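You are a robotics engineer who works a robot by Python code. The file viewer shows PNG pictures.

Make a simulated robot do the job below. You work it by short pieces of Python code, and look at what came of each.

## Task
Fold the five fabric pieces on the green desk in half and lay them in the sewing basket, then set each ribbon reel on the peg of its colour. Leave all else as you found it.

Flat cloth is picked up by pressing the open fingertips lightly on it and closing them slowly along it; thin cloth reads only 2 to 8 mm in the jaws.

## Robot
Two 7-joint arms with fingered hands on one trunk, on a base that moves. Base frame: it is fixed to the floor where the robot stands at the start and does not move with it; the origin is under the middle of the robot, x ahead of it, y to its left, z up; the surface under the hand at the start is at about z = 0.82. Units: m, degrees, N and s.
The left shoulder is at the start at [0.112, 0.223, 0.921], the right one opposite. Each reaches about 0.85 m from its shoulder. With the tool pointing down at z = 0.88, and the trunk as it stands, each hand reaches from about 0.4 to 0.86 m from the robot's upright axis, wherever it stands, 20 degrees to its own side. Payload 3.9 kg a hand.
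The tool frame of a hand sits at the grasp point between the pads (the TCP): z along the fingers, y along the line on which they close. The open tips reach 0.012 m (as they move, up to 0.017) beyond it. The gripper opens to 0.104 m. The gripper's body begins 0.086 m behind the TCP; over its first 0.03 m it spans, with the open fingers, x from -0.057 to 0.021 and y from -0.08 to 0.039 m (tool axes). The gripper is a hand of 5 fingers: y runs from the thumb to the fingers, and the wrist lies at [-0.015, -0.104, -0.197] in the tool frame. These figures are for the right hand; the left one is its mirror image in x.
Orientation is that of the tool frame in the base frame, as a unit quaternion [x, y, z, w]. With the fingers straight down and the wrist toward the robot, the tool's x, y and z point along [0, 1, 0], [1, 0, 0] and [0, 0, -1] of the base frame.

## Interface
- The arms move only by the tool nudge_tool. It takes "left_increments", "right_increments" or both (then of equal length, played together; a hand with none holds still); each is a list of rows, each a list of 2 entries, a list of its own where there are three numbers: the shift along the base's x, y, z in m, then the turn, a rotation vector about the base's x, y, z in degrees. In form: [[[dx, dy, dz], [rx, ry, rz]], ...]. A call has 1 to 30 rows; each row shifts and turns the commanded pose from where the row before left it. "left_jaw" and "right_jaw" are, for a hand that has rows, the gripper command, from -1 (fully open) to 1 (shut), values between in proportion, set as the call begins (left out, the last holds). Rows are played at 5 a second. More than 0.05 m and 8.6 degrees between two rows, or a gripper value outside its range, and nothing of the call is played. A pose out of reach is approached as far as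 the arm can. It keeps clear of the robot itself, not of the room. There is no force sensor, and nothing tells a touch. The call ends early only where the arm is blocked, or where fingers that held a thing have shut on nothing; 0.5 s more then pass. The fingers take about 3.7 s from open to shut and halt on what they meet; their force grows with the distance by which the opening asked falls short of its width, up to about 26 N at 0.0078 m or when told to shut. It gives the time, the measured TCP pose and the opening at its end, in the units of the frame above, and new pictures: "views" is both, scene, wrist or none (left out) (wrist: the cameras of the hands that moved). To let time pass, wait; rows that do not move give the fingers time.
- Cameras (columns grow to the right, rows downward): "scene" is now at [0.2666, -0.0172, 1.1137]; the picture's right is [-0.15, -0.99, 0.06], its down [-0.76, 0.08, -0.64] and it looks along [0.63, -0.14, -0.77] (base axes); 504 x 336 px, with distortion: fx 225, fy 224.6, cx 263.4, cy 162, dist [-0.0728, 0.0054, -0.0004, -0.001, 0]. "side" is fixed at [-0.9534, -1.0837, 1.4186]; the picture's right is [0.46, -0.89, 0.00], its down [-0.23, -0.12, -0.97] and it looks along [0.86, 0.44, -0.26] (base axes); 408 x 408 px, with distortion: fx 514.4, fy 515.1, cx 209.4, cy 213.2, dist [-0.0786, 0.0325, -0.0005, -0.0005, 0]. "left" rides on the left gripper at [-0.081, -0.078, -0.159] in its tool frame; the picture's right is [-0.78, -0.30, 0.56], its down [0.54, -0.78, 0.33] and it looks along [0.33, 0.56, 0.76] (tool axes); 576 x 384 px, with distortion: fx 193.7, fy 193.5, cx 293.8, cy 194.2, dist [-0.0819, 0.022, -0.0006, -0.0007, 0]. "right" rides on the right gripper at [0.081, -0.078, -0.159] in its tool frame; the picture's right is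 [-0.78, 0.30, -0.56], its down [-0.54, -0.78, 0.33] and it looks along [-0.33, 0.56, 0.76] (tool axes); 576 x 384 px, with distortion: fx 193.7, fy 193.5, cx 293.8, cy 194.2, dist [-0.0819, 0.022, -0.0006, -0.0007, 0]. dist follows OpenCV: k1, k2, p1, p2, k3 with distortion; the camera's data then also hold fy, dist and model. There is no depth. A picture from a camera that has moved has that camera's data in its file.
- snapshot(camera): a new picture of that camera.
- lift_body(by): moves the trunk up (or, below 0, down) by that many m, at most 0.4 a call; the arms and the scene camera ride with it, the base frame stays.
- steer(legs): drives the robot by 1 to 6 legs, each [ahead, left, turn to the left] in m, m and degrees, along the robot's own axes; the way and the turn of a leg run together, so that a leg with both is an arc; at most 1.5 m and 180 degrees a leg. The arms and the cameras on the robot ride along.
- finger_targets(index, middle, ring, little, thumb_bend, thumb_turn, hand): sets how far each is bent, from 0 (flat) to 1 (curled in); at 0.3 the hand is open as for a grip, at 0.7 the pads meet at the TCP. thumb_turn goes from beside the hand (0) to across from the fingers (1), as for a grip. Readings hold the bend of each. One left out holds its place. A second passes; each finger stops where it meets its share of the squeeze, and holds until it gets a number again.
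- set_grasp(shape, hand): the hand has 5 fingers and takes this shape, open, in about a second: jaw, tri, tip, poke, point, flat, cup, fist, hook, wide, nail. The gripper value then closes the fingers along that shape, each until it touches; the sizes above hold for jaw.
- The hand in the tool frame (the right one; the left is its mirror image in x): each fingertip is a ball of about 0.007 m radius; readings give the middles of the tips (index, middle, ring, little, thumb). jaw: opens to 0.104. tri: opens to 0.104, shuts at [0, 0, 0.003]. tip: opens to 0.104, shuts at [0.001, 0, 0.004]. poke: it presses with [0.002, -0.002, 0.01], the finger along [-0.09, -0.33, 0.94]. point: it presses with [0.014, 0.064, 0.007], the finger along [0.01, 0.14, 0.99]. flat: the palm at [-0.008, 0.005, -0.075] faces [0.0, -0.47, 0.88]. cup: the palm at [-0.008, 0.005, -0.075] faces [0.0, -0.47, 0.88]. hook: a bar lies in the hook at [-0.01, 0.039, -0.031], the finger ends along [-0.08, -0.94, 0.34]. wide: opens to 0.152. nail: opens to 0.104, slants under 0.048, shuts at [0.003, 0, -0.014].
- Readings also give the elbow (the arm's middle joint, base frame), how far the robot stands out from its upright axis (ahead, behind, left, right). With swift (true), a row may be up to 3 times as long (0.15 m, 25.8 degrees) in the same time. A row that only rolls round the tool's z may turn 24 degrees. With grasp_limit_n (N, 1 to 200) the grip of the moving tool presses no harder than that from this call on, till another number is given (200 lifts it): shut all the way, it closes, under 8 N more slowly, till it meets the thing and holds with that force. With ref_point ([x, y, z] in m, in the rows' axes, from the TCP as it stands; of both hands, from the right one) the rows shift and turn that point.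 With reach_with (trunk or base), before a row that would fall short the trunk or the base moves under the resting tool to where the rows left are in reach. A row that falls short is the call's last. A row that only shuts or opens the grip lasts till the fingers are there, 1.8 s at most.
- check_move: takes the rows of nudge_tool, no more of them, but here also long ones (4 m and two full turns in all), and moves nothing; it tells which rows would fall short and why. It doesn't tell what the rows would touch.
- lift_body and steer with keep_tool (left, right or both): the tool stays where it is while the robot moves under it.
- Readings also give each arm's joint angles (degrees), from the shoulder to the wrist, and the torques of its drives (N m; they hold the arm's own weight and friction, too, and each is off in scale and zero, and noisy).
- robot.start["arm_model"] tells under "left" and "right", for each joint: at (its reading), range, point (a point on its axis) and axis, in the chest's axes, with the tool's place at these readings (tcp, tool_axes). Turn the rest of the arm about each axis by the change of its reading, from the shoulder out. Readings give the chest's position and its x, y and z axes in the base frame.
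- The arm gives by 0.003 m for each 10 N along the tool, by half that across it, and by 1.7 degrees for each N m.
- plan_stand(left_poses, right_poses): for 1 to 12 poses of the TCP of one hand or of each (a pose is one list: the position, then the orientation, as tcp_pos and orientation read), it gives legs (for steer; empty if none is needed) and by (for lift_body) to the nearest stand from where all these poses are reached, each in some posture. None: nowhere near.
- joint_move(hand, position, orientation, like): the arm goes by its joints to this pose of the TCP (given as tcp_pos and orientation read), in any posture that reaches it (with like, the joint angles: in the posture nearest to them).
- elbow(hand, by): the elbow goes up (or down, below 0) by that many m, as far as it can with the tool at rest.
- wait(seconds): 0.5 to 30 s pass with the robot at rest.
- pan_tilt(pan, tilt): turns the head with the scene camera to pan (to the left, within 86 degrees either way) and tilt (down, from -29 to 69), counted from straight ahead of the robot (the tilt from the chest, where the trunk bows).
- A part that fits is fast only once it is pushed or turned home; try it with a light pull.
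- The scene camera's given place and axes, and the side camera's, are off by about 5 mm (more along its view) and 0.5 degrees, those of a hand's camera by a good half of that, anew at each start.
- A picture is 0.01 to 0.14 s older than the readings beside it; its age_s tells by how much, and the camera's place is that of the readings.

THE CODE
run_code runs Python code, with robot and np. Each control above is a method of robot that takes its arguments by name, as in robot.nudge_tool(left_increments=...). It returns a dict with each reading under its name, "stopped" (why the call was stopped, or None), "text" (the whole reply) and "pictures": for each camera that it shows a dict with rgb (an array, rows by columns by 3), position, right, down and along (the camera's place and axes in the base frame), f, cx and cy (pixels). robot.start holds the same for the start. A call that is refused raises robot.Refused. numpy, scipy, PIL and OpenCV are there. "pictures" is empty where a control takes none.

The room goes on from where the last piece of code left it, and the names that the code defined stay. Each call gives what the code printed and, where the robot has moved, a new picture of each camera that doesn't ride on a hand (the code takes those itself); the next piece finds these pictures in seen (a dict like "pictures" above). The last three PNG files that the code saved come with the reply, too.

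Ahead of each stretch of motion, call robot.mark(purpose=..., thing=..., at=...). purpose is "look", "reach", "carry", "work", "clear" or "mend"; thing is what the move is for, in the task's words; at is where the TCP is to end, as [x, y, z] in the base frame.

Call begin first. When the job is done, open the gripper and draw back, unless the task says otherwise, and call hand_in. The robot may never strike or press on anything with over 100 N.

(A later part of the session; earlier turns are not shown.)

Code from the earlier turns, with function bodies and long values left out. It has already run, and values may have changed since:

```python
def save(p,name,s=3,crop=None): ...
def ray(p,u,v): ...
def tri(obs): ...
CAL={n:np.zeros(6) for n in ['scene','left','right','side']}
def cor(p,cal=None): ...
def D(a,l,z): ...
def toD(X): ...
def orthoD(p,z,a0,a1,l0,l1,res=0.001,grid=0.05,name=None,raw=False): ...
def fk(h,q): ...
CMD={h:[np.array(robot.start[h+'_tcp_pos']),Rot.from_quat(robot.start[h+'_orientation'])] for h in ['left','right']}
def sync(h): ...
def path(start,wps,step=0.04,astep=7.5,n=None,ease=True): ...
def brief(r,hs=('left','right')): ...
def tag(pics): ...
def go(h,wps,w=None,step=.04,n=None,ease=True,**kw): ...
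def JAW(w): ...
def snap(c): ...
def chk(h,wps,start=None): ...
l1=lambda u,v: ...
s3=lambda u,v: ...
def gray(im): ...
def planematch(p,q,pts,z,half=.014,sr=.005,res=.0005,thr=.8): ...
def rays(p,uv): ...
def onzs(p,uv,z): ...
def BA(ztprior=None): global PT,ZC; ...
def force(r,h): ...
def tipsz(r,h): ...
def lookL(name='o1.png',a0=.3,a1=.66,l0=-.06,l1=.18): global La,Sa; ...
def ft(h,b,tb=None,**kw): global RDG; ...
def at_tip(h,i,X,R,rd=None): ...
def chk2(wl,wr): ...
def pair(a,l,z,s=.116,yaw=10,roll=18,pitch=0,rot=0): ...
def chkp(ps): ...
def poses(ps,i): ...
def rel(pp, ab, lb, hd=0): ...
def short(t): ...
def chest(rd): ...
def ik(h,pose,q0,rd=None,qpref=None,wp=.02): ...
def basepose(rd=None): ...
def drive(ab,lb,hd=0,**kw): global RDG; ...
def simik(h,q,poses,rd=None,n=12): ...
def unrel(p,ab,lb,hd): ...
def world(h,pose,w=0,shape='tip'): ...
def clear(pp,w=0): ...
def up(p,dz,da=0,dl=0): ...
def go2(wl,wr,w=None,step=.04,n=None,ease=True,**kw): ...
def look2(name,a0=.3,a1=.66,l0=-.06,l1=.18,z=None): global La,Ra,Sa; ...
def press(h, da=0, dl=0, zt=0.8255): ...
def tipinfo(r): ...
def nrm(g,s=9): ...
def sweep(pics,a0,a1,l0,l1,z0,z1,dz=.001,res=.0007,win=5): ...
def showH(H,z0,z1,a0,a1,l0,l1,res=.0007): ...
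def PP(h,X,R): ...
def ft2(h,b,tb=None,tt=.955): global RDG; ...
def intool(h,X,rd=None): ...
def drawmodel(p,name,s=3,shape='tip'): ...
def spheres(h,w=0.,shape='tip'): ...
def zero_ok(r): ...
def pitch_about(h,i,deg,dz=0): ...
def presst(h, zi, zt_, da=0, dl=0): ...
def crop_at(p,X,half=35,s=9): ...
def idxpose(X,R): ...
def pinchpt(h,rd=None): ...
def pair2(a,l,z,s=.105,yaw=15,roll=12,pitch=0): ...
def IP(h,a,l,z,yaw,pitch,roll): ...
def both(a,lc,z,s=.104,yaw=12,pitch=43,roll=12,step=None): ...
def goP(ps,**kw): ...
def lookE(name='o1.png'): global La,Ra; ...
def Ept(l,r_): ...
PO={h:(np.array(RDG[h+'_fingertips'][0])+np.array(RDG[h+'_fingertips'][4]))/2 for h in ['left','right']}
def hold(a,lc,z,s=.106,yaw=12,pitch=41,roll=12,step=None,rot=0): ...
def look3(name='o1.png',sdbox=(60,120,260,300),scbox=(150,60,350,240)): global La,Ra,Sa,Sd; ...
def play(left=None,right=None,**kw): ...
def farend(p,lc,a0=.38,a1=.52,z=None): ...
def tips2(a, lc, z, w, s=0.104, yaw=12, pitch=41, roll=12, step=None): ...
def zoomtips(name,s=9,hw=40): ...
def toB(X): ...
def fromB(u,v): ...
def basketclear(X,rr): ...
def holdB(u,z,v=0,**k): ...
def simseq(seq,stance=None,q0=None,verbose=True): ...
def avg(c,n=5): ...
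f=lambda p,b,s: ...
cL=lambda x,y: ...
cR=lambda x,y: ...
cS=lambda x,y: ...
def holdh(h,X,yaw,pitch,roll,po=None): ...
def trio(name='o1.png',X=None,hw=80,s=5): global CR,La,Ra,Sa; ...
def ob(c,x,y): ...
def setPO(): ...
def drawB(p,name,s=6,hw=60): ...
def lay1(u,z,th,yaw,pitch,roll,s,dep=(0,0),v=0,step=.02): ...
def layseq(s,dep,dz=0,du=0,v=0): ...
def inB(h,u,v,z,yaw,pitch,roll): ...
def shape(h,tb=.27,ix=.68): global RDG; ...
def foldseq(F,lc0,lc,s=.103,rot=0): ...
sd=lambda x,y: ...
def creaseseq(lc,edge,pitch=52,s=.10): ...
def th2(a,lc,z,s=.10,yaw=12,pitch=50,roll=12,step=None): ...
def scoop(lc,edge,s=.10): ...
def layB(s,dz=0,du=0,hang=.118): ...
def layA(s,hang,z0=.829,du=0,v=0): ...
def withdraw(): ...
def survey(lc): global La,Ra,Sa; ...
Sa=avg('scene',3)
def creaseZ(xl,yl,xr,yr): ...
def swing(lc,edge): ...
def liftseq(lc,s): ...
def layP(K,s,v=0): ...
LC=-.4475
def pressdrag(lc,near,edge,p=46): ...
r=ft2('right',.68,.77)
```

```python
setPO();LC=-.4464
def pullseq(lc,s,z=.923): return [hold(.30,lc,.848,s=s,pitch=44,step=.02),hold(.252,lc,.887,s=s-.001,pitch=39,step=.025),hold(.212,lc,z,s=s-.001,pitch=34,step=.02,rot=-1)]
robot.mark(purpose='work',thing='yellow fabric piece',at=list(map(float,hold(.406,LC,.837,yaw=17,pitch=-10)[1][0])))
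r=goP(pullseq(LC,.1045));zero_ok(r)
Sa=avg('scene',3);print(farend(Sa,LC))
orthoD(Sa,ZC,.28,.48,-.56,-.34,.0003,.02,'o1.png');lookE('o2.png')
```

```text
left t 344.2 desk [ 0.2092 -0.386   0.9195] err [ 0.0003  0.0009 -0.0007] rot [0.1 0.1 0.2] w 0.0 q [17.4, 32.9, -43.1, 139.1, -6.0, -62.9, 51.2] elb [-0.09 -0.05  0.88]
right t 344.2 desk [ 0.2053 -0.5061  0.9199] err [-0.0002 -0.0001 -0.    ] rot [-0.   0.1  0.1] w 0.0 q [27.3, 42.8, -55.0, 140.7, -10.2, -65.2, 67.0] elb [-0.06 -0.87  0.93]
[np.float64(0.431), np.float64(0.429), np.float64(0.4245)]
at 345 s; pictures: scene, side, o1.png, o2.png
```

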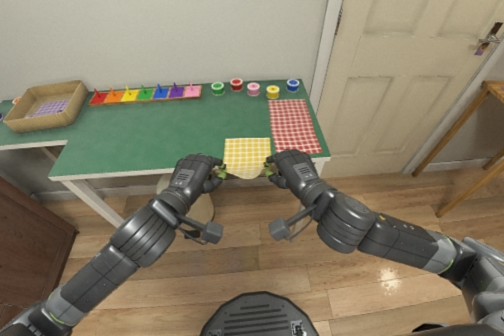

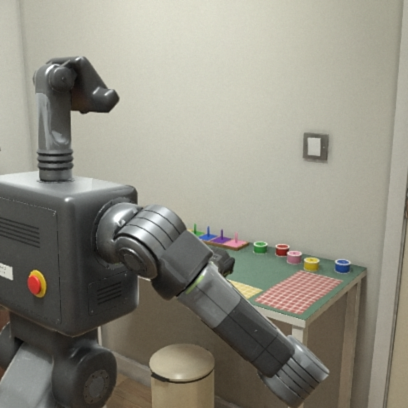

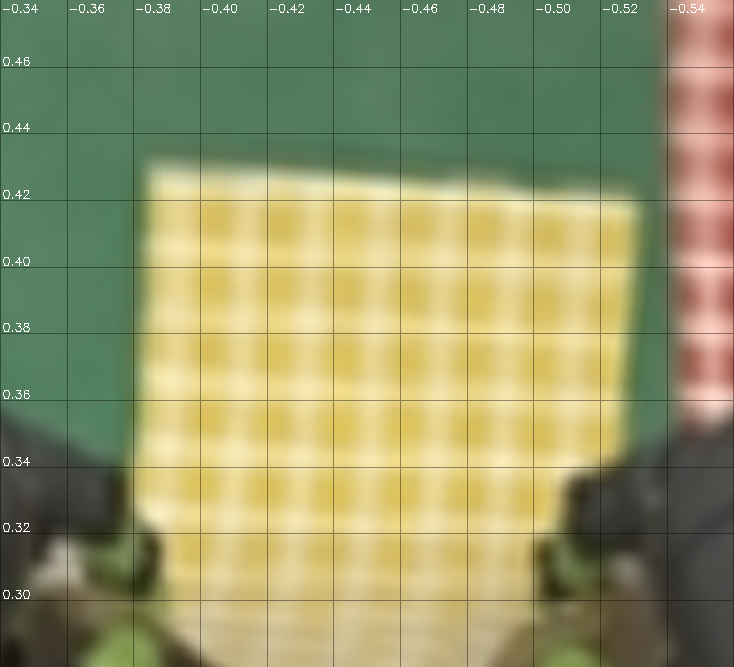

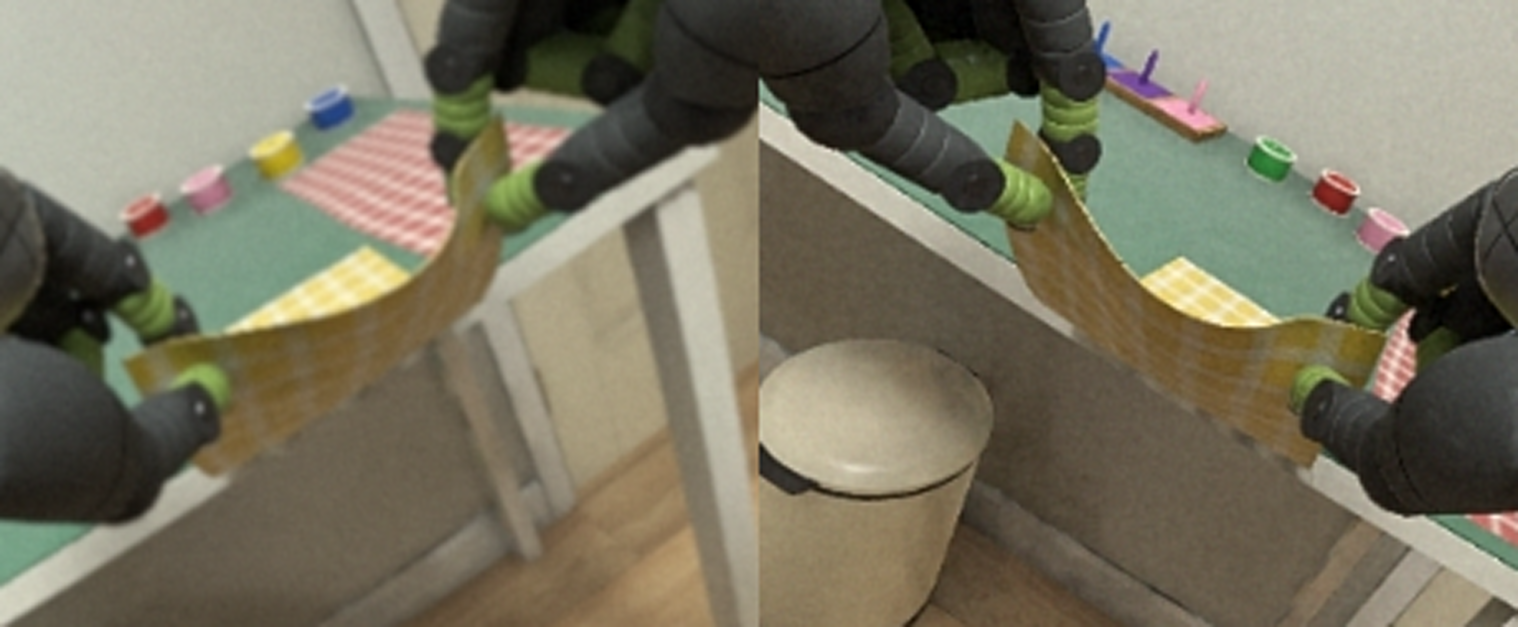

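```python
def foldseq(af,lc0,lc,s=.103,rot=0):
    m=lambda t:lc0+(lc-lc0)*t
    return [hold(af-.116,m(.3),.925,s=s,pitch=27,step=.025,rot=rot*.3),hold(af-.057,m(.7),.894,s=s,pitch=15,yaw=14,step=.02,rot=rot*.7),hold(af-.022,m(.95),.857,s=s,pitch=4,yaw=15.5,step=.015,rot=rot),hold(af,lc,.8385,s=s,pitch=-5,yaw=16.5,step=.01,rot=rot)]
fs=foldseq(.401,LC,-.457,s=.1035,rot=-5);simseq(fs)
r=goP(fs);zero_ok(r);tipinfo(r)
trio('o1.png',(.37,LC,.83),hw=100,s=4)
```

```text
l q[32, 29, -42, 125, 11, -66, 47] e0.000 el[-0.02, -0.07, 0.9] lamp0.86 r q[40, 40, -53, 128, 9, -64, 62] e0.000 el[-0.01, -0.86, 0.95] | hands 0.056 (23, 23) basket L 0.568(15) R 0.724(6) low 0.918 wall 0.453
 l q[44, 26, -44, 105, 30, -65, 37] e0.000 el[0.03, -0.09, 0.93] lamp0.86 r q[49, 35, -54, 110, 27, -64, 54] e0.000 el[0.03, -0.84, 0.97] | hands 0.054 (23, 23) basket L 0.540(18) R 0.703(7) low 0.892 wall 0.382
 l q[52, 20, -46, 86, 41, -66, 27] e0.000 el[0.07, -0.12, 0.96] lamp0.88 r q[55, 30, -56, 94, 39, -65, 46] e0.000 el[0.06, -0.81, 0.98] | hands 0.044 (23, 23) basket L 0.517(22) R 0.692(7) low 0.860 wall 0.332
 l q[58, 14, -47, 70, 47, -70, 20] e0.000 el[0.09, -0.15, 0.98] lamp0.90 r q[60, 24, -56, 79, 48, -67, 37] e0.000 el[0.09, -0.78, 1.0] | hands 0.032 (23, 23) basket L 0.502(22) R 0.685(7) low 0.845 wall 0.301
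left t 351.4 desk [ 0.4034 -0.3965  0.8389] err [ 0.0011  0.0004 -0.0008] rot [ 0.1 -0.1  0.2] w 0.0 q [58.0, 15.0, -47.2, 71.0, 47.1, -70.0, 20.2] elb [ 0.09 -0.14  0.98]
right t 351.4 desk [ 0.391  -0.5166  0.8405] err [ 0.0004 -0.0002 -0.0001] rot [-0.   0.1  0.1] w 0.0 q [60.0, 24.5, -56.4, 80.3, 48.1, -68.0, 37.3] elb [ 0.09 -0.78  0.99]
left w 0.0 [0.63, 1.0, 1.0, 1.0, 0.74, 0.99] idx [ 0.4134 -0.4079  0.8342] th [ 0.4027 -0.4037  0.8419] dz -0.0008
right w 0.0 [0.64, 1.0, 1.0, 1.0, 0.75, 0.99] idx [ 0.4033 -0.5071  0.8352] th [ 0.3913 -0.51    0.8416] dz -0.0001
at 352 s; pictures: scene, side, o1.png, o1s.png
```

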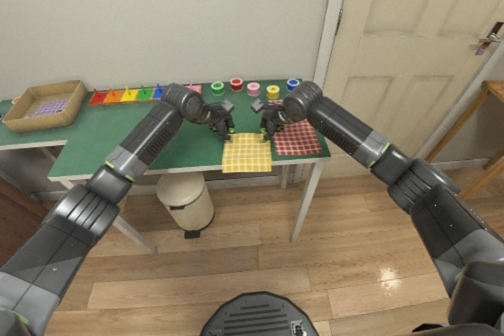

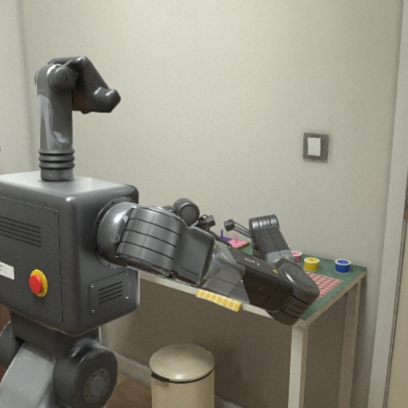

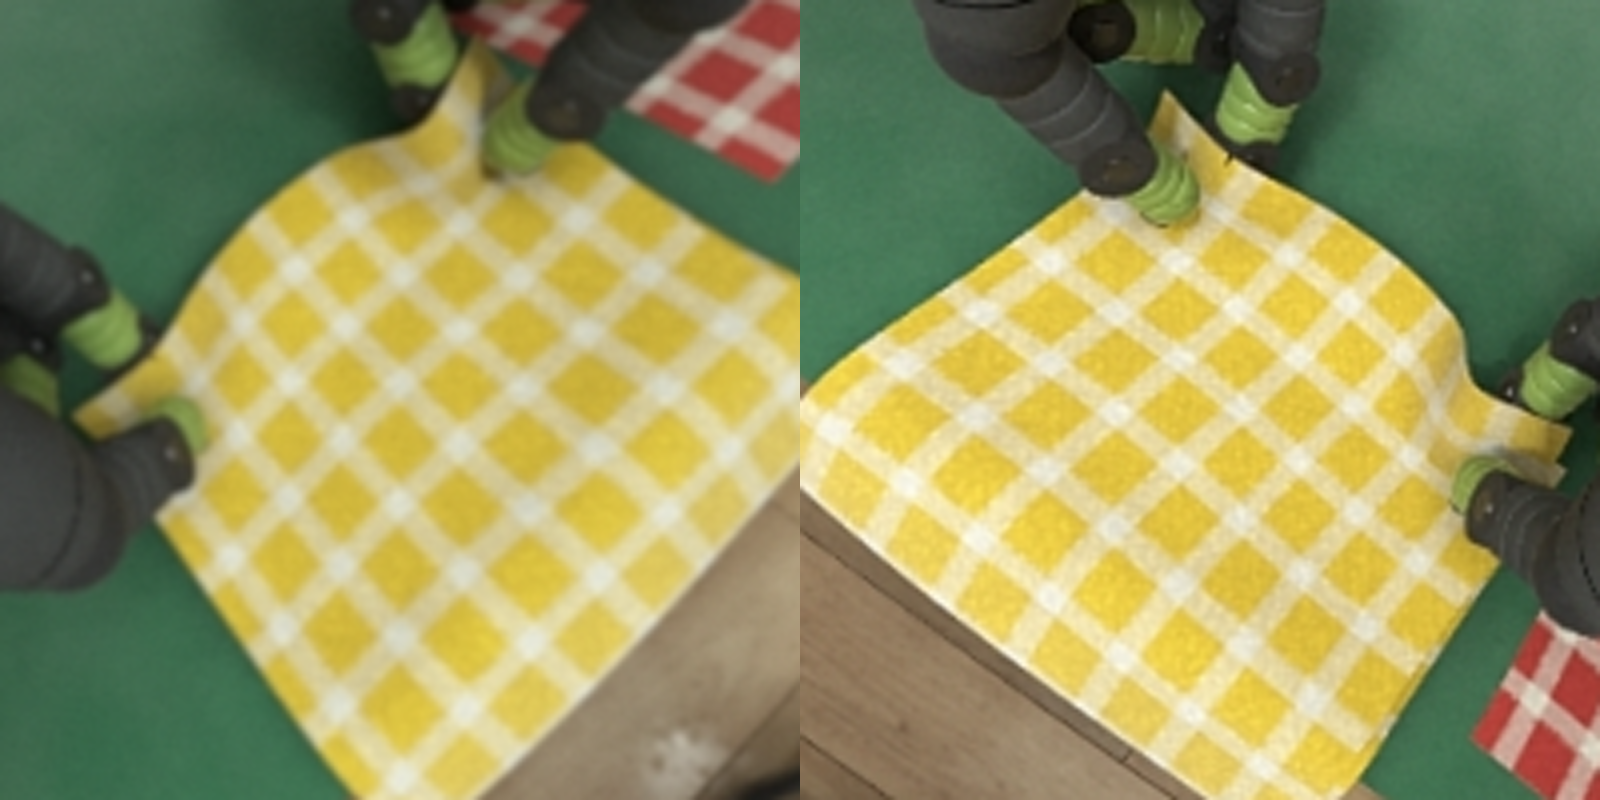

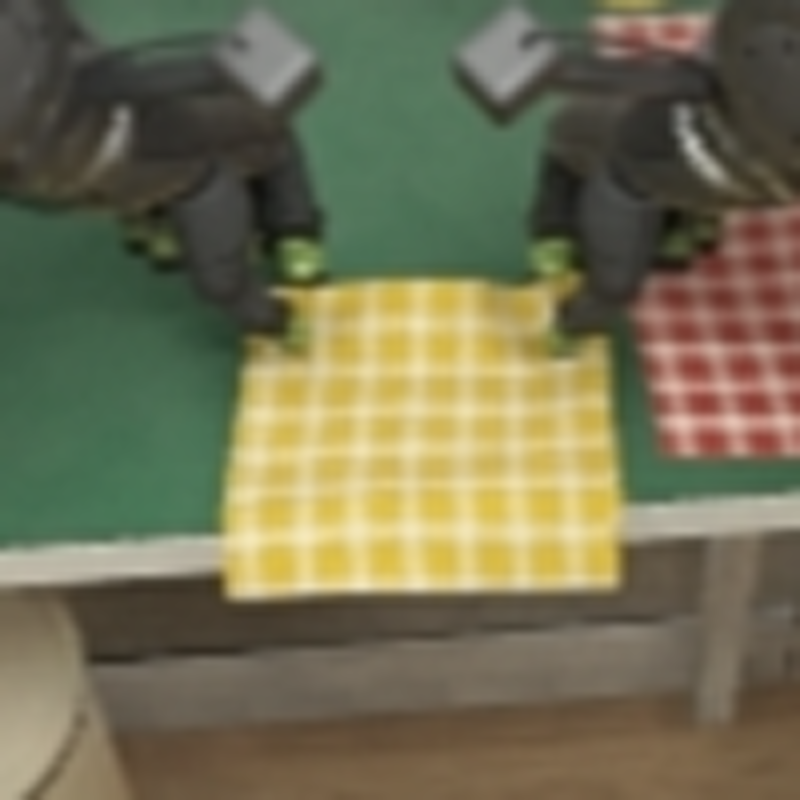

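```python
for nm,o in [('e4',[ob('left',262,215),ob('right',1395,255)]),('e3',[ob('left',205,280),ob('right',1330,210)]),('x4',[ob('left',293,270),ob('right',1348,302)]),('x3',[ob('left',243,325),ob('right',1292,252)]),('y4',[ob('left',347,327),ob('right',1293,357)]),('cL',[ob('left',72,415),ob('right',1167,90)]),('cR',[ob('left',475,40),ob('right',1570,428)])]:
    X,res=tri(o);print(nm,toD(X).round(4),res)
```

```text
e4 [ 0.4272 -0.4587  0.8411] [0.001, 0.001]
e3 [ 0.4288 -0.4369  0.8363] [0.0011, 0.0011]
x4 [ 0.4165 -0.4554  0.8254] [0.0002, 0.0002]
x3 [ 0.4159 -0.4355  0.8279] [0.0012, 0.0012]
y4 [ 0.3962 -0.4535  0.8207] [0.0, 0.0]
cL [ 0.4217 -0.3895  0.8482] [0.0002, 0.0002]
cR [ 0.4101 -0.5195  0.8561] [0.0006, 0.0006]
at 352 s; pictures: none, as the robot has not moved
```

```python
robot.mark(purpose='clear',thing='yellow fabric piece',at=list(map(float,up(CMD['right'],.03,-.01)[0])))
ft2('left',.34,.72);r=ft2('right',.34,.72);tipinfo(r)
trio('o1.png',(.36,LC,.83),hw=110,s=4)
Sd=avg('side',3);save(Sd,'o2.png',12,(180,275,270,320))
orthoD(Sa,ZC,.28,.48,-.56,-.34,.0003,.02,'o3.png')
```

```text
left w 0.0432 [0.34, 1.0, 1.0, 1.0, 0.73, 0.99] idx [ 0.4512 -0.4224  0.8315] th [ 0.3961 -0.4     0.8387] dz -0.0009
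right w 0.0425 [0.35, 1.0, 1.0, 1.0, 0.72, 0.99] idx [ 0.4403 -0.4992  0.8328] th [ 0.385  -0.5118  0.8407] dz -0.0003
at 354 s; pictures: scene, side, o1s.png, o2.png, o3.png
```

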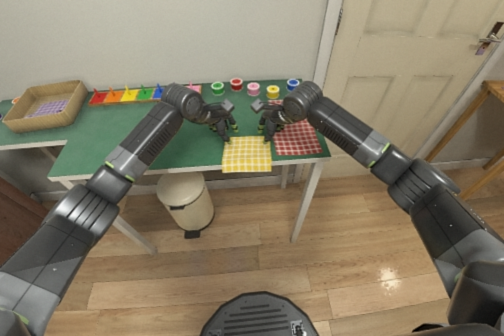

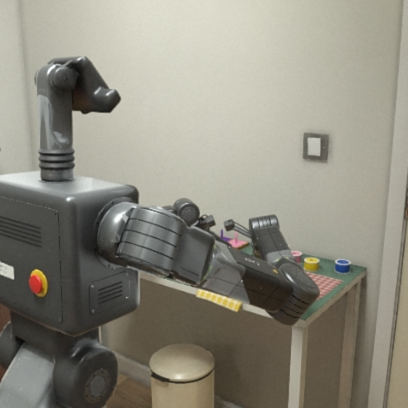

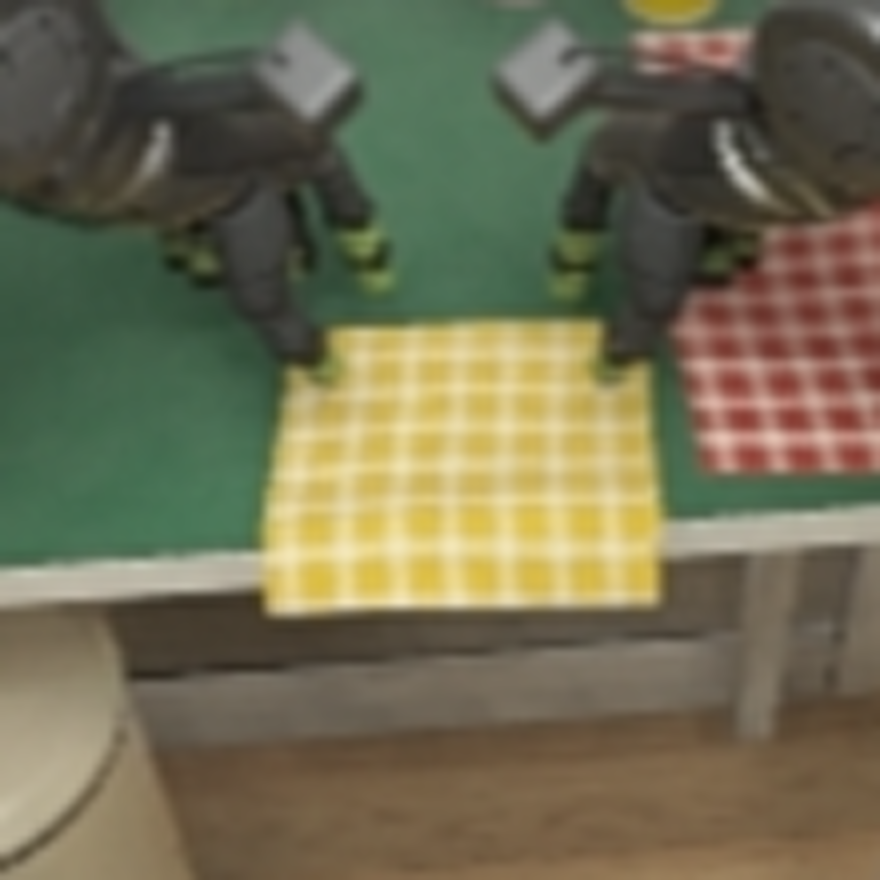

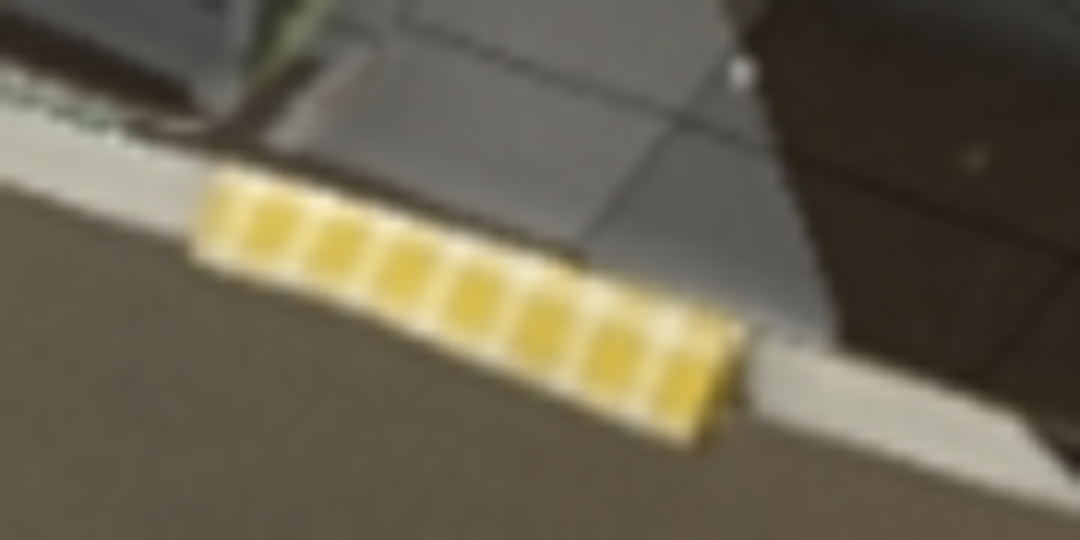

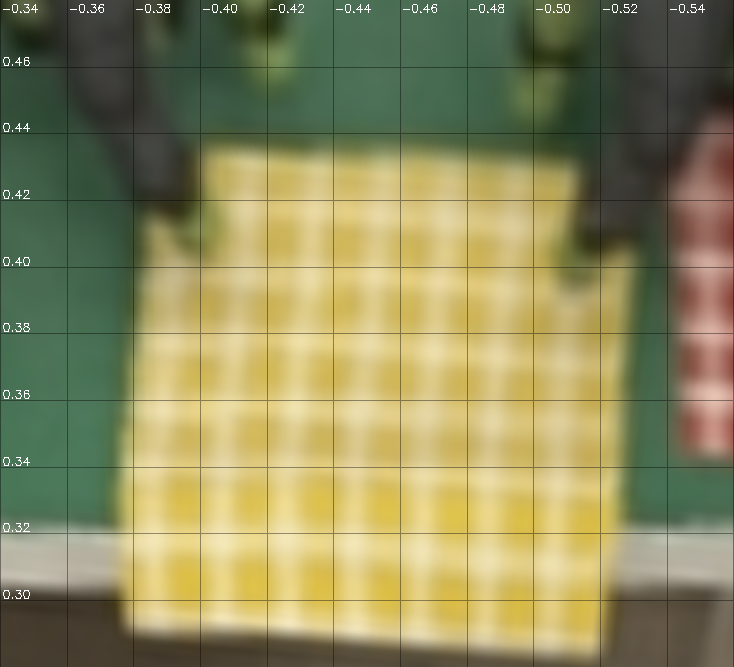

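```python
sd=lambda x,y:(cor(Sd) if 'side' in CAL else Sd,180+(x+.5)/12-.5,275+(y+.5)/12-.5)
for nm,o in [('crL',[ob('scene',268,615),sd(195,258)]),('crR',[ob('scene',658,607),sd(695,445)])]:
    X,res=tri(o);print(nm,toD(X).round(4),res)
for x,y in [(760,410),(900,450),(150,228)]:
    o,d=ray(*sd(x,y));o=toD(o);d=toD(d);print('slab low edge',(o+d*(.321-o[0])/d[0]).round(4))
```

```text
crL [ 0.3071 -0.3758  0.8004] [0.0008, 0.0008]
crR [ 0.3016 -0.5232  0.7958] [0.0012, 0.0012]
slab low edge [ 0.321  -0.5292  0.7994]
slab low edge [ 0.321  -0.5666  0.8002]
slab low edge [ 0.321  -0.3519  0.7973]
at 354 s; pictures: none, as the robot has not moved
```

```python
LC=-.4505
def swing2(lc,lc0,dzl=0,dzr=0,dal=0,dar=0,pl=54,pr=54,s=.10):
    def t(a,z,p,step,kz=1,ka=0,kp=1):
        return (th2(a+dal*ka,lc,z+dzl*kz,s,pitch=p+(pl-54)*kp,step=step)[0],th2(a+dar*ka,lc,z+dzr*kz,s,pitch=p+(pr-54)*kp,step=step)[1])
    return [th2(.386,lc0,.864,.104,yaw=15,pitch=4,step=.025),th2(.326,lc,.866,.102,yaw=13,pitch=26,step=.035),th2(.274,lc,.832,pitch=47,step=.03),
      t(.279,.798,53,.02),t(.296,.787,54,.012),t(.309,.791,54,.01),t(.3088,.803,54,.01,.3,.3,.5),t(.305,.8135,53,.008,0,1,0)]
sc=swing2(LC,-.456,dzl=-.001,dzr=-.005,dar=-.0015,pr=58);simseq(sc)
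```

```text
l q[53, 19, -46, 86, 37, -68, 33] e0.000 el[0.08, -0.12, 0.96] lamp0.88 r q[58, 28, -55, 87, 45, -62, 37] e0.000 el[0.08, -0.8, 0.99] | hands 0.037 (23, 23) basket L 0.523(19) R 0.682(7) low 0.868 wall 0.325
 l q[33, 27, -45, 111, 10, -55, 46] e0.000 el[-0.01, -0.08, 0.9] lamp0.87 r q[38, 36, -52, 112, 12, -51, 55] e0.000 el[-0.01, -0.84, 0.94] | hands 0.055 (23, 23) basket L 0.543(15) R 0.700(7) low 0.864 wall 0.404
 l q[6, 22, -36, 114, -30, -26, 56] e0.000 el[-0.15, -0.1, 0.84] lamp0.95 r q[8, 30, -39, 115, -35, -27, 69] e0.000 el[-0.13, -0.81, 0.86] | hands 0.062 (23, 23) basket L 0.571(15) R 0.722(5) low 0.824 wall 0.470
 l q[-2, 11, -25, 104, -44, -6, 58] e0.000 el[-0.19, -0.16, 0.83] lamp1.02 r q[-7, 5, -14, 102, -61, 8, 70] e0.000 el[-0.21, -0.68, 0.83] | hands 0.067 (23, 23) basket L 0.570(15) R 0.721(5) low 0.759 wall 0.469
 l q[-1, 7, -22, 99, -45, -1, 58] e0.000 el[-0.18, -0.18, 0.83] lamp1.03 r q[-4, 0, -10, 96, -61, 13, 66] e0.000 el[-0.2, -0.66, 0.83] | hands 0.067 (23, 23) basket L 0.562(15) R 0.715(5) low 0.744 wall 0.453
 l q[2, 8, -23, 98, -45, -2, 58] e0.000 el[-0.17, -0.18, 0.83] lamp1.02 r q[-2, 1, -11, 95, -61, 12, 68] e0.000 el[-0.18, -0.66, 0.82] | hands 0.067 (23, 23) basket L 0.556(15) R 0.710(5) low 0.748 wall 0.440
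 l q[3, 10, -25, 100, -43, -6, 59] e0.000 el[-0.16, -0.17, 0.83] lamp1.01 r q[0, 10, -20, 99, -60, 1, 75] e0.000 el[-0.17, -0.71, 0.83] | hands 0.066 (23, 23) basket L 0.556(15) R 0.710(5) low 0.771 wall 0.440
 l q[4, 14, -28, 103, -41, -11, 59] e0.000 el[-0.15, -0.15, 0.83] lamp0.99 r q[5, 20, -30, 104, -52, -12, 77] e0.000 el[-0.15, -0.77, 0.84] | hands 0.065 (23, 23) basket L 0.558(15) R 0.712(5) low 0.794 wall 0.443
at 354 s; pictures: none, as the robot has not moved
```

```python
sc=swing2(LC,-.456,dzl=-.001,dzr=-.0045,dar=-.0015,pr=57)
robot.mark(purpose='reach',thing='folded yellow fabric piece',at=list(map(float,sc[-1][1][0])))
r=goP(sc);zero_ok(r);tipinfo(r)
trio('o1.png',(.31,LC,.82),hw=100,s=4)
```

```text
left t 358.1 desk [ 0.3075 -0.3932  0.8185] err [-0.0008  0.0012  0.0003] rot [-0.3 -0.1  0.2] w 0.0432 q [4.1, 14.7, -28.9, 103.0, -47.0, -11.2, 67.1] elb [-0.15 -0.14  0.83]
right t 358.1 desk [ 0.3066 -0.5062  0.8189] err [-0.0003  0.0007  0.0007] rot [ 0.  -0.2  0. ] w 0.0439 q [5.9, 21.8, -32.4, 104.1, -56.6, -13.9, 83.1] elb [-0.14 -0.77  0.85]
left w 0.0432 [0.34, 1.0, 1.0, 1.0, 0.73, 0.99] idx [ 0.3401 -0.4068  0.8605] th [ 0.3035 -0.3985  0.8138] dz 0.0003
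right w 0.0439 [0.34, 1.0, 1.0, 1.0, 0.72, 0.99] idx [ 0.3385 -0.4932  0.8605] th [ 0.3025 -0.501   0.8149] dz 0.0007
at 358 s; pictures: scene, side, o1.png, o1s.png
```

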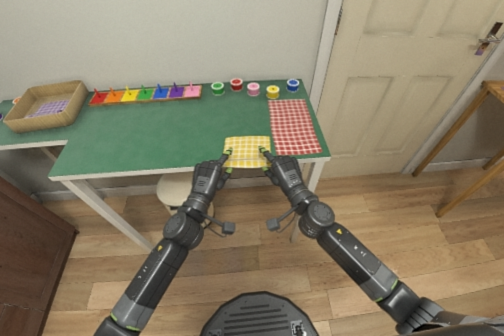

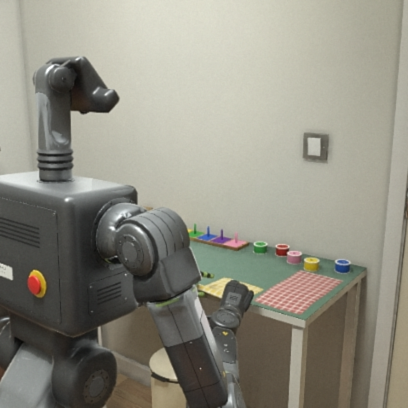

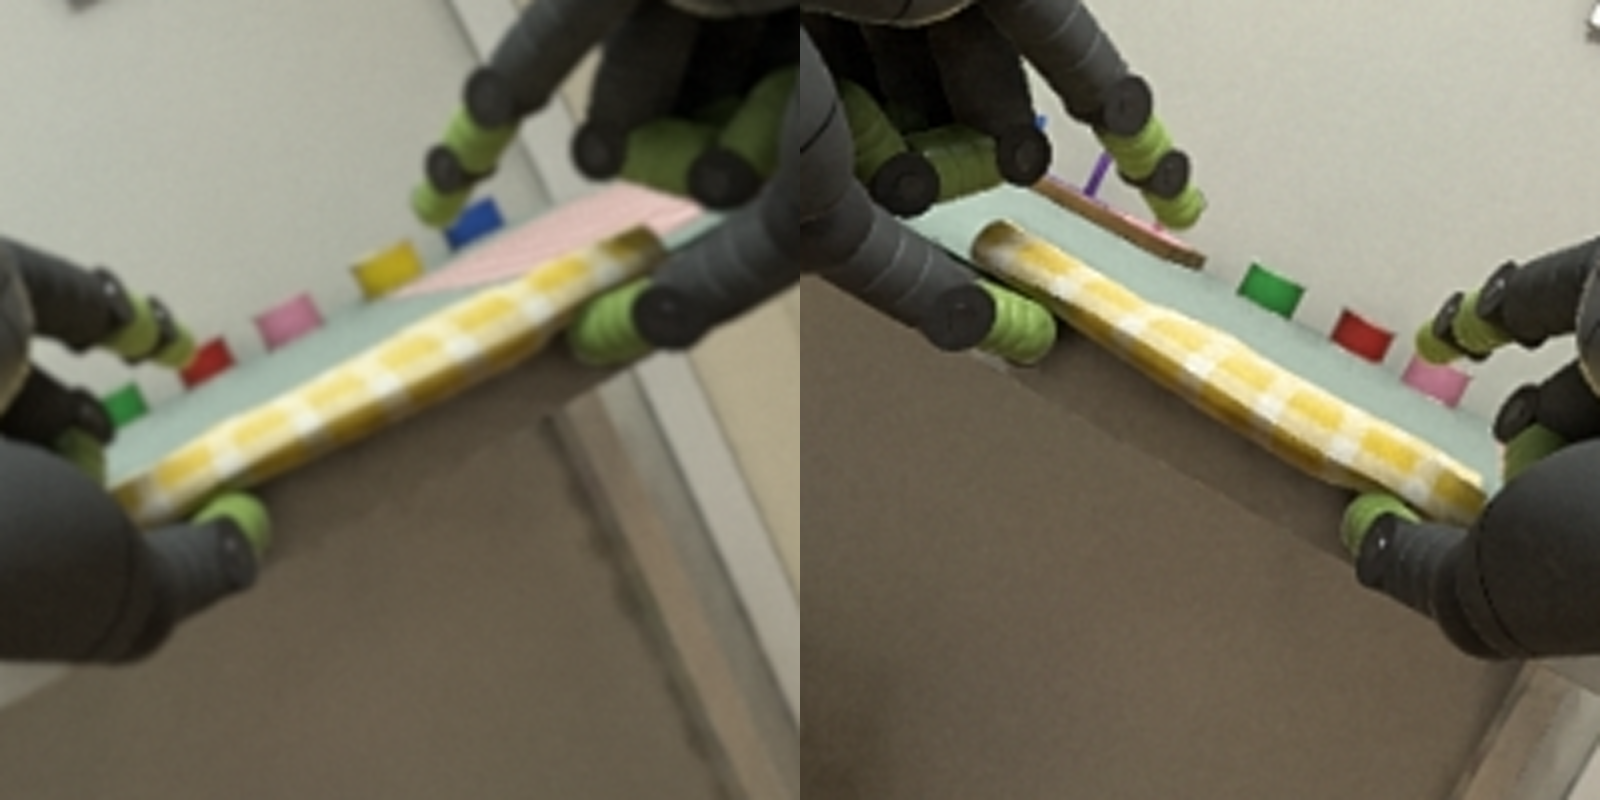

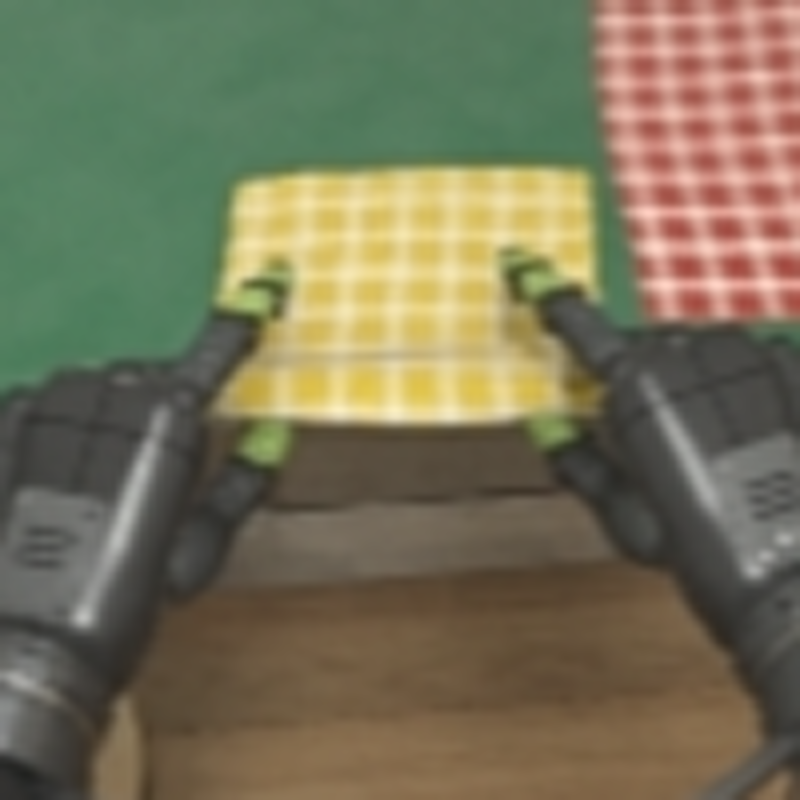

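```python
for nm,o in [('c2',[ob('left',228,465),ob('right',1065,287)]),('c3',[ob('left',305,425),ob('right',1130,322)]),('c4',[ob('left',385,385),ob('right',1200,365)]),('c6',[ob('left',538,307),ob('right',1343,447)]),('c7',[ob('left',607,268),ob('right',1415,490)]),('crL',[ob('left',120,495),ob('right',975,250)]),('crR',[ob('left',660,240),ob('right',1482,510)]),
  ('tL',[ob('left',238,523),ob('right',1027,335)]),('tR',[ob('left',598,335),ob('right',1375,525)])]:
    X,res=tri(o);X=toD(X);print(nm,X.round(4),res)
```

```text
c2 [ 0.3073 -0.4054  0.8288] [0.0009, 0.0009]
c3 [ 0.3041 -0.4261  0.8292] [0.001, 0.001]
c4 [ 0.3023 -0.4472  0.8286] [0.0007, 0.0007]
c6 [ 0.2979 -0.4875  0.8283] [0.0007, 0.0007]
c7 [ 0.2972 -0.507   0.8281] [0.0001, 0.0001]
crL [ 0.3074 -0.3792  0.8304] [0.0033, 0.0033]
crR [ 0.2982 -0.5229  0.8294] [0.0017, 0.0017]
tL [ 0.3093 -0.4009  0.8137] [0.0, 0.0]
tR [ 0.3069 -0.5027  0.8132] [0.0008, 0.0008]
at 358 s; pictures: none, as the robot has not moved
```

```python
ft2('left',.75,.73);r=ft2('right',.75,.73);tipinfo(r)
trio('o1.png',(.31,LC,.82),hw=100,s=4)
```

```text
left w 0.0 [0.72, 1.0, 1.0, 1.0, 0.7, 0.99] idx [ 0.3071 -0.401   0.8225] th [ 0.302  -0.3986  0.8069] dz -0.0003
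right w 0.0 [0.71, 1.0, 1.0, 1.0, 0.68, 0.99] idx [ 0.3091 -0.5002  0.8223] th [ 0.3022 -0.5009  0.8096] dz 0.0
at 362 s; pictures: scene, side, o1.png, o1s.png
```

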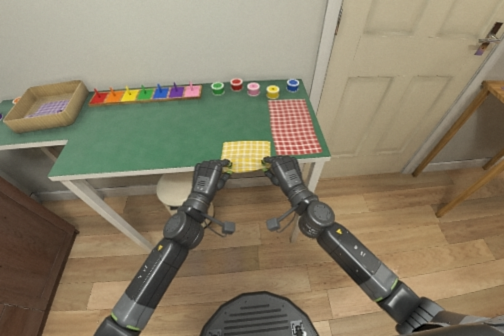

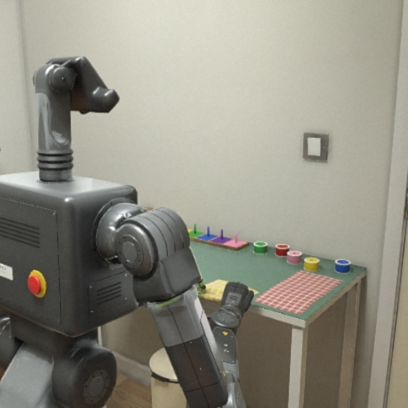

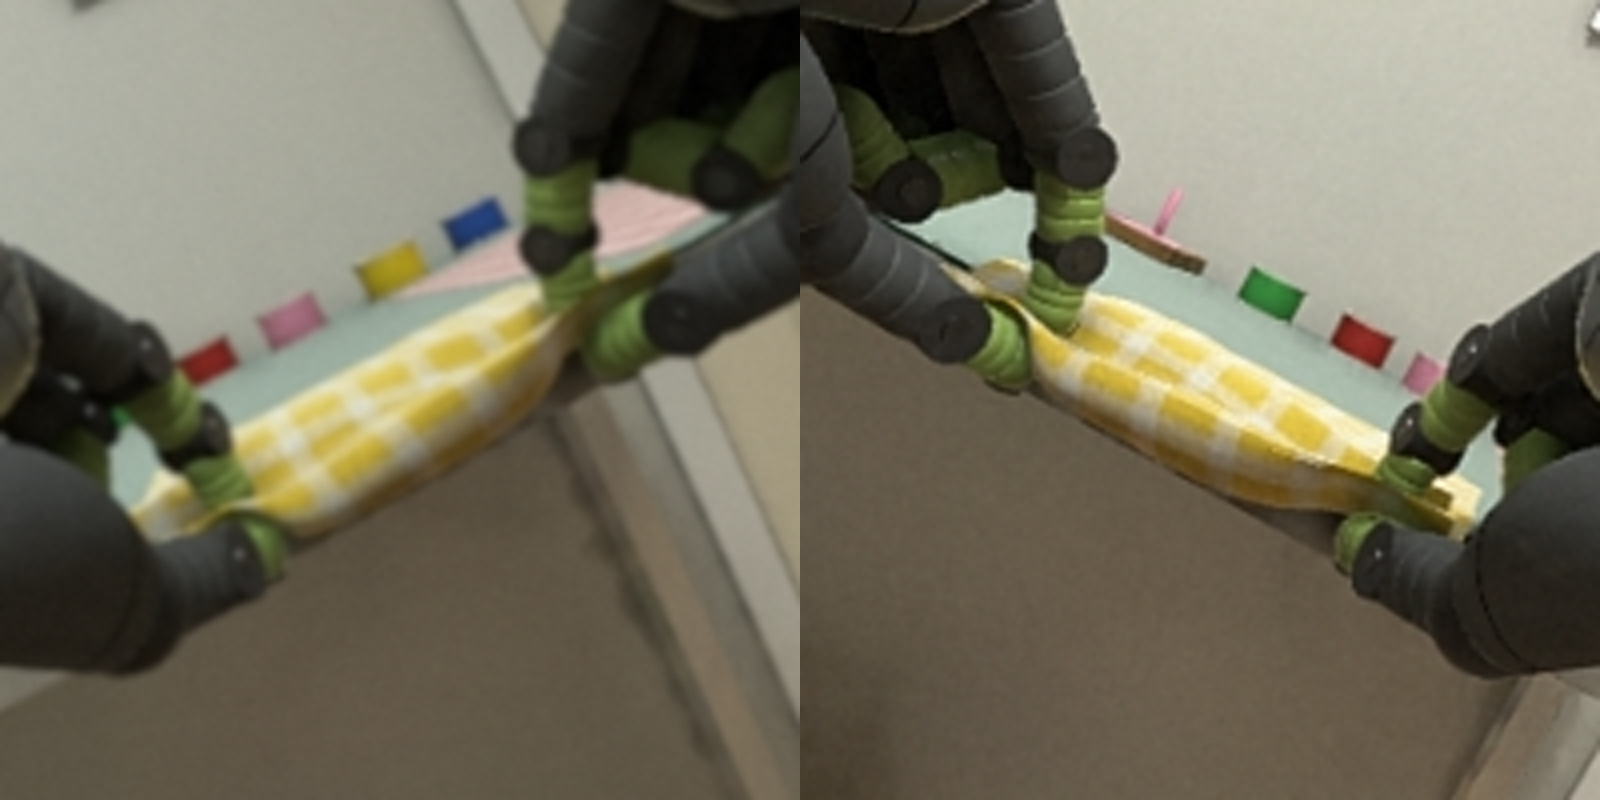

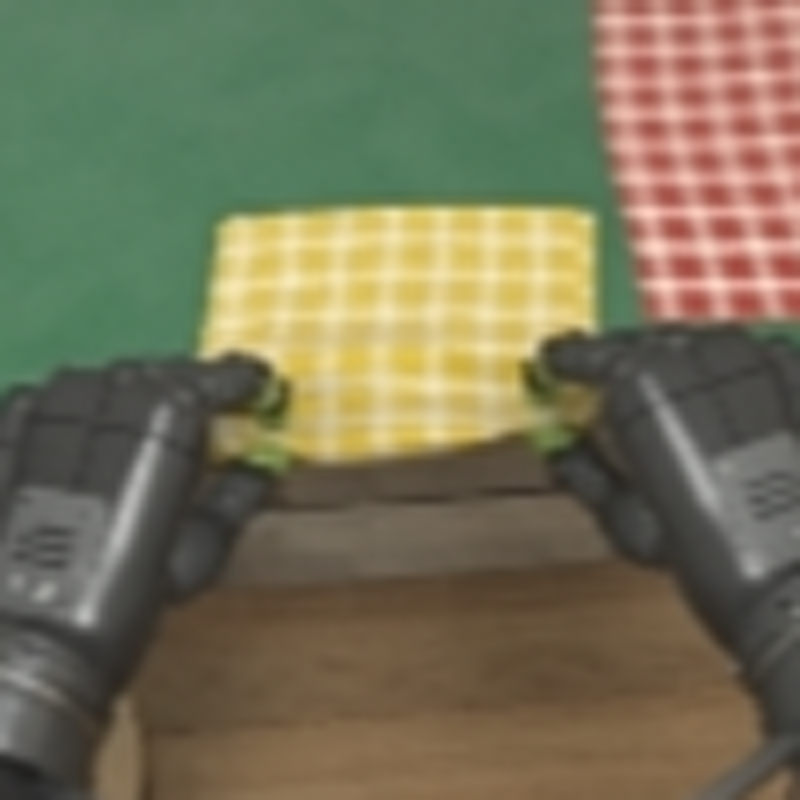

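```python
setPO();print(PO);LC=-.450
lift=[hold(.306,LC,.835,s=.10,pitch=50,step=.012)]+liftseq(LC,.099)
lift[1]=hold(.32,LC,.865,s=.099,pitch=45,step=.018)
robot.mark(purpose='carry',thing='folded yellow fabric piece',at=list(map(float,lift[-1][1][0])))
r=goP(lift);tipinfo(r)
trio('o1.png',(.38,LC,.97),hw=100,s=4)
```

```text
{'left': array([-0.0068, -0.0039,  0.0016]), 'right': array([ 0.0056, -0.002 ,  0.0023])}
left t 365.8 desk [ 0.3828 -0.3961  1.0366] err [-0.0003  0.0002 -0.0005] rot [-0.1  0.1  0. ] w 0.0 q [63.4, 28.6, -48.6, 106.9, 32.7, -67.3, 45.4] elb [ 0.09 -0.07  1.02]
right t 365.8 desk [ 0.381  -0.5027  1.0369] err [ 0.0003  0.0006 -0.0001] rot [-0.2 -0.2  0.1] w 0.0 q [68.7, 35.9, -56.2, 108.4, 36.3, -62.1, 50.5] elb [ 0.08 -0.84  1.05]
left w 0.0 [0.72, 1.0, 1.0, 1.0, 0.7, 0.99] idx [ 0.3832 -0.4043  1.0402] th [ 0.372  -0.3995  1.0289] dz -0.0005
right w 0.0 [0.72, 1.0, 1.0, 1.0, 0.68, 0.98] idx [ 0.382  -0.4947  1.0396] th [ 0.371  -0.4982  1.0309] dz -0.0001
at 366 s; pictures: scene, side, o1.png, o1s.png
```

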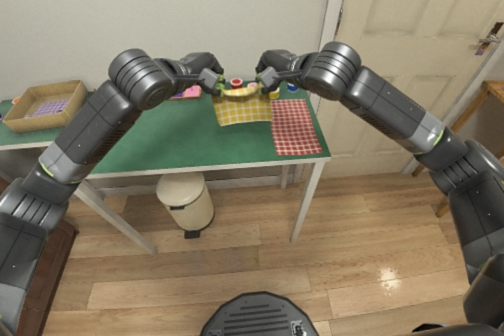

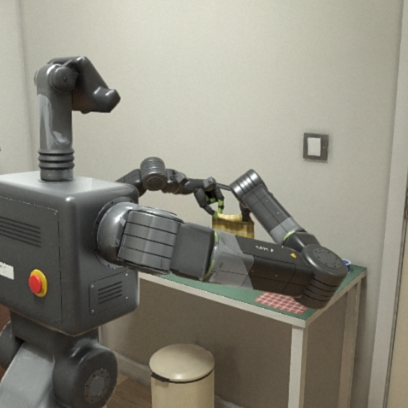

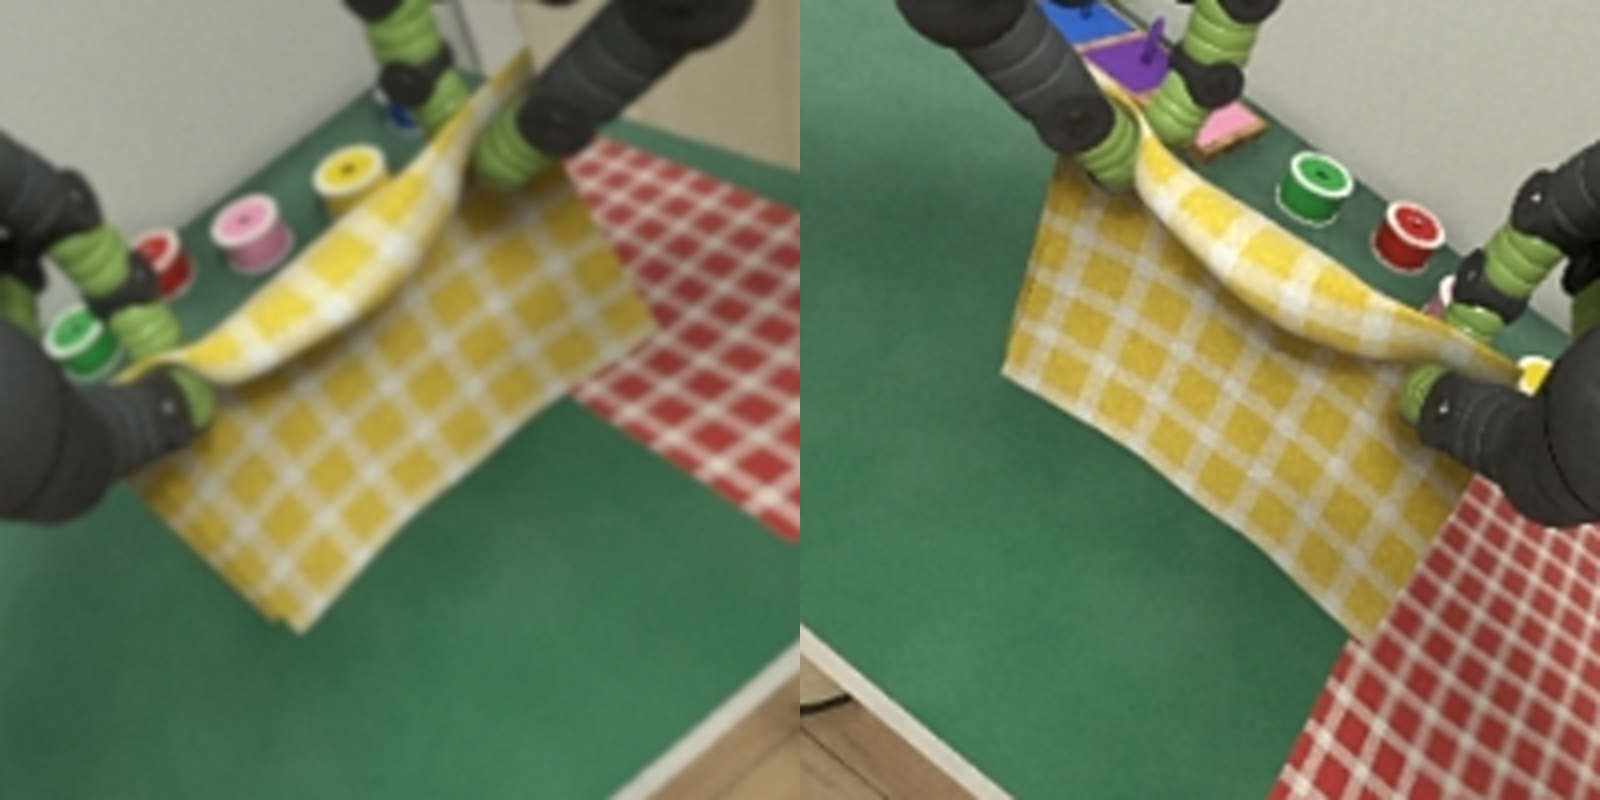

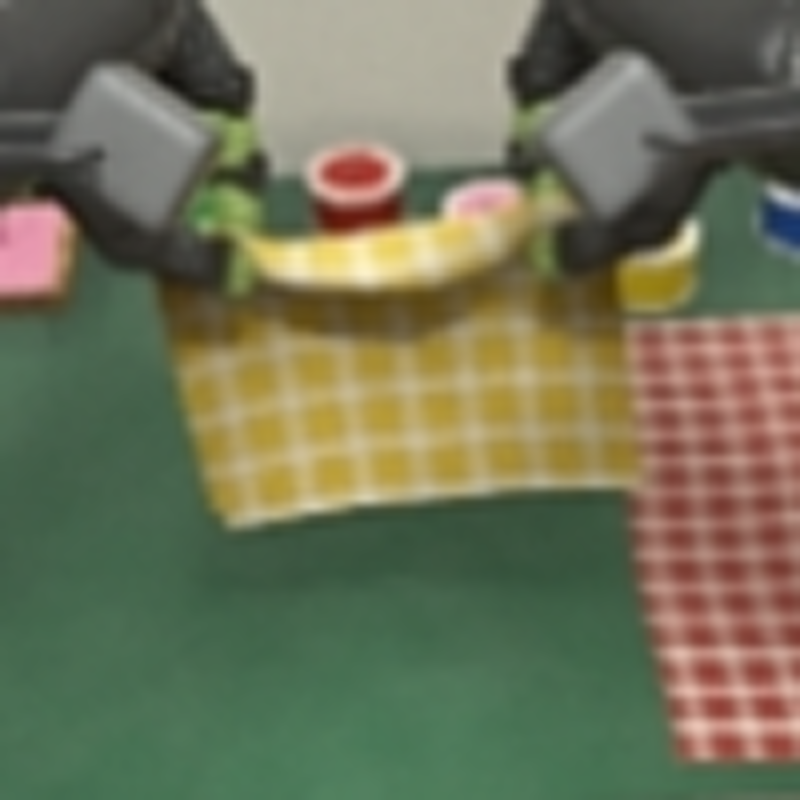

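```python
for o in [[ob('left',300,632),ob('right',1003,373),ob('scene',232,527)],[ob('left',660,330),ob('right',1365,642),ob('scene',645,487)]]:
    X,res=tri(o);print(toD(X).round(4),res)
print(pinchpt('left'),pinchpt('right'));setPO()
robot.mark(purpose='carry',thing='folded yellow fabric piece',at=list(map(float,D(*fromB(-.025,-.048),.865))))
r=drive(.008,.11,11);brief(r)
drawB(avg('scene',3),'o1.png',9,55)
```

```text
[ 0.3733 -0.3869  0.9268] [0.0024, 0.0017, 0.0011]
[ 0.3694 -0.5294  0.9386] [0.0014, 0.0012, 0.0002]
[ 0.3776 -0.4019  1.0346] [ 0.3765 -0.4964  1.0352]
base [ 0.0048  0.1119 11.2   ] None t 370.0
left t 370.0 desk [0.5728 0.2652 1.0357] err [0. 0. 0.] rot [0. 0. 0.] w 0.0 q [63.3, 28.7, -48.6, 106.8, 32.7, -67.1, 45.3] elb [0.22 0.53 1.02]
right t 370.0 desk [0.591  0.1589 1.0365] err [0. 0. 0.] rot [0. 0. 0.] w 0.0 q [68.6, 36.0, -56.1, 108.4, 36.4, -62.0, 50.4] elb [ 0.36 -0.23  1.05]
at 370 s; pictures: scene, side, o1.png
```

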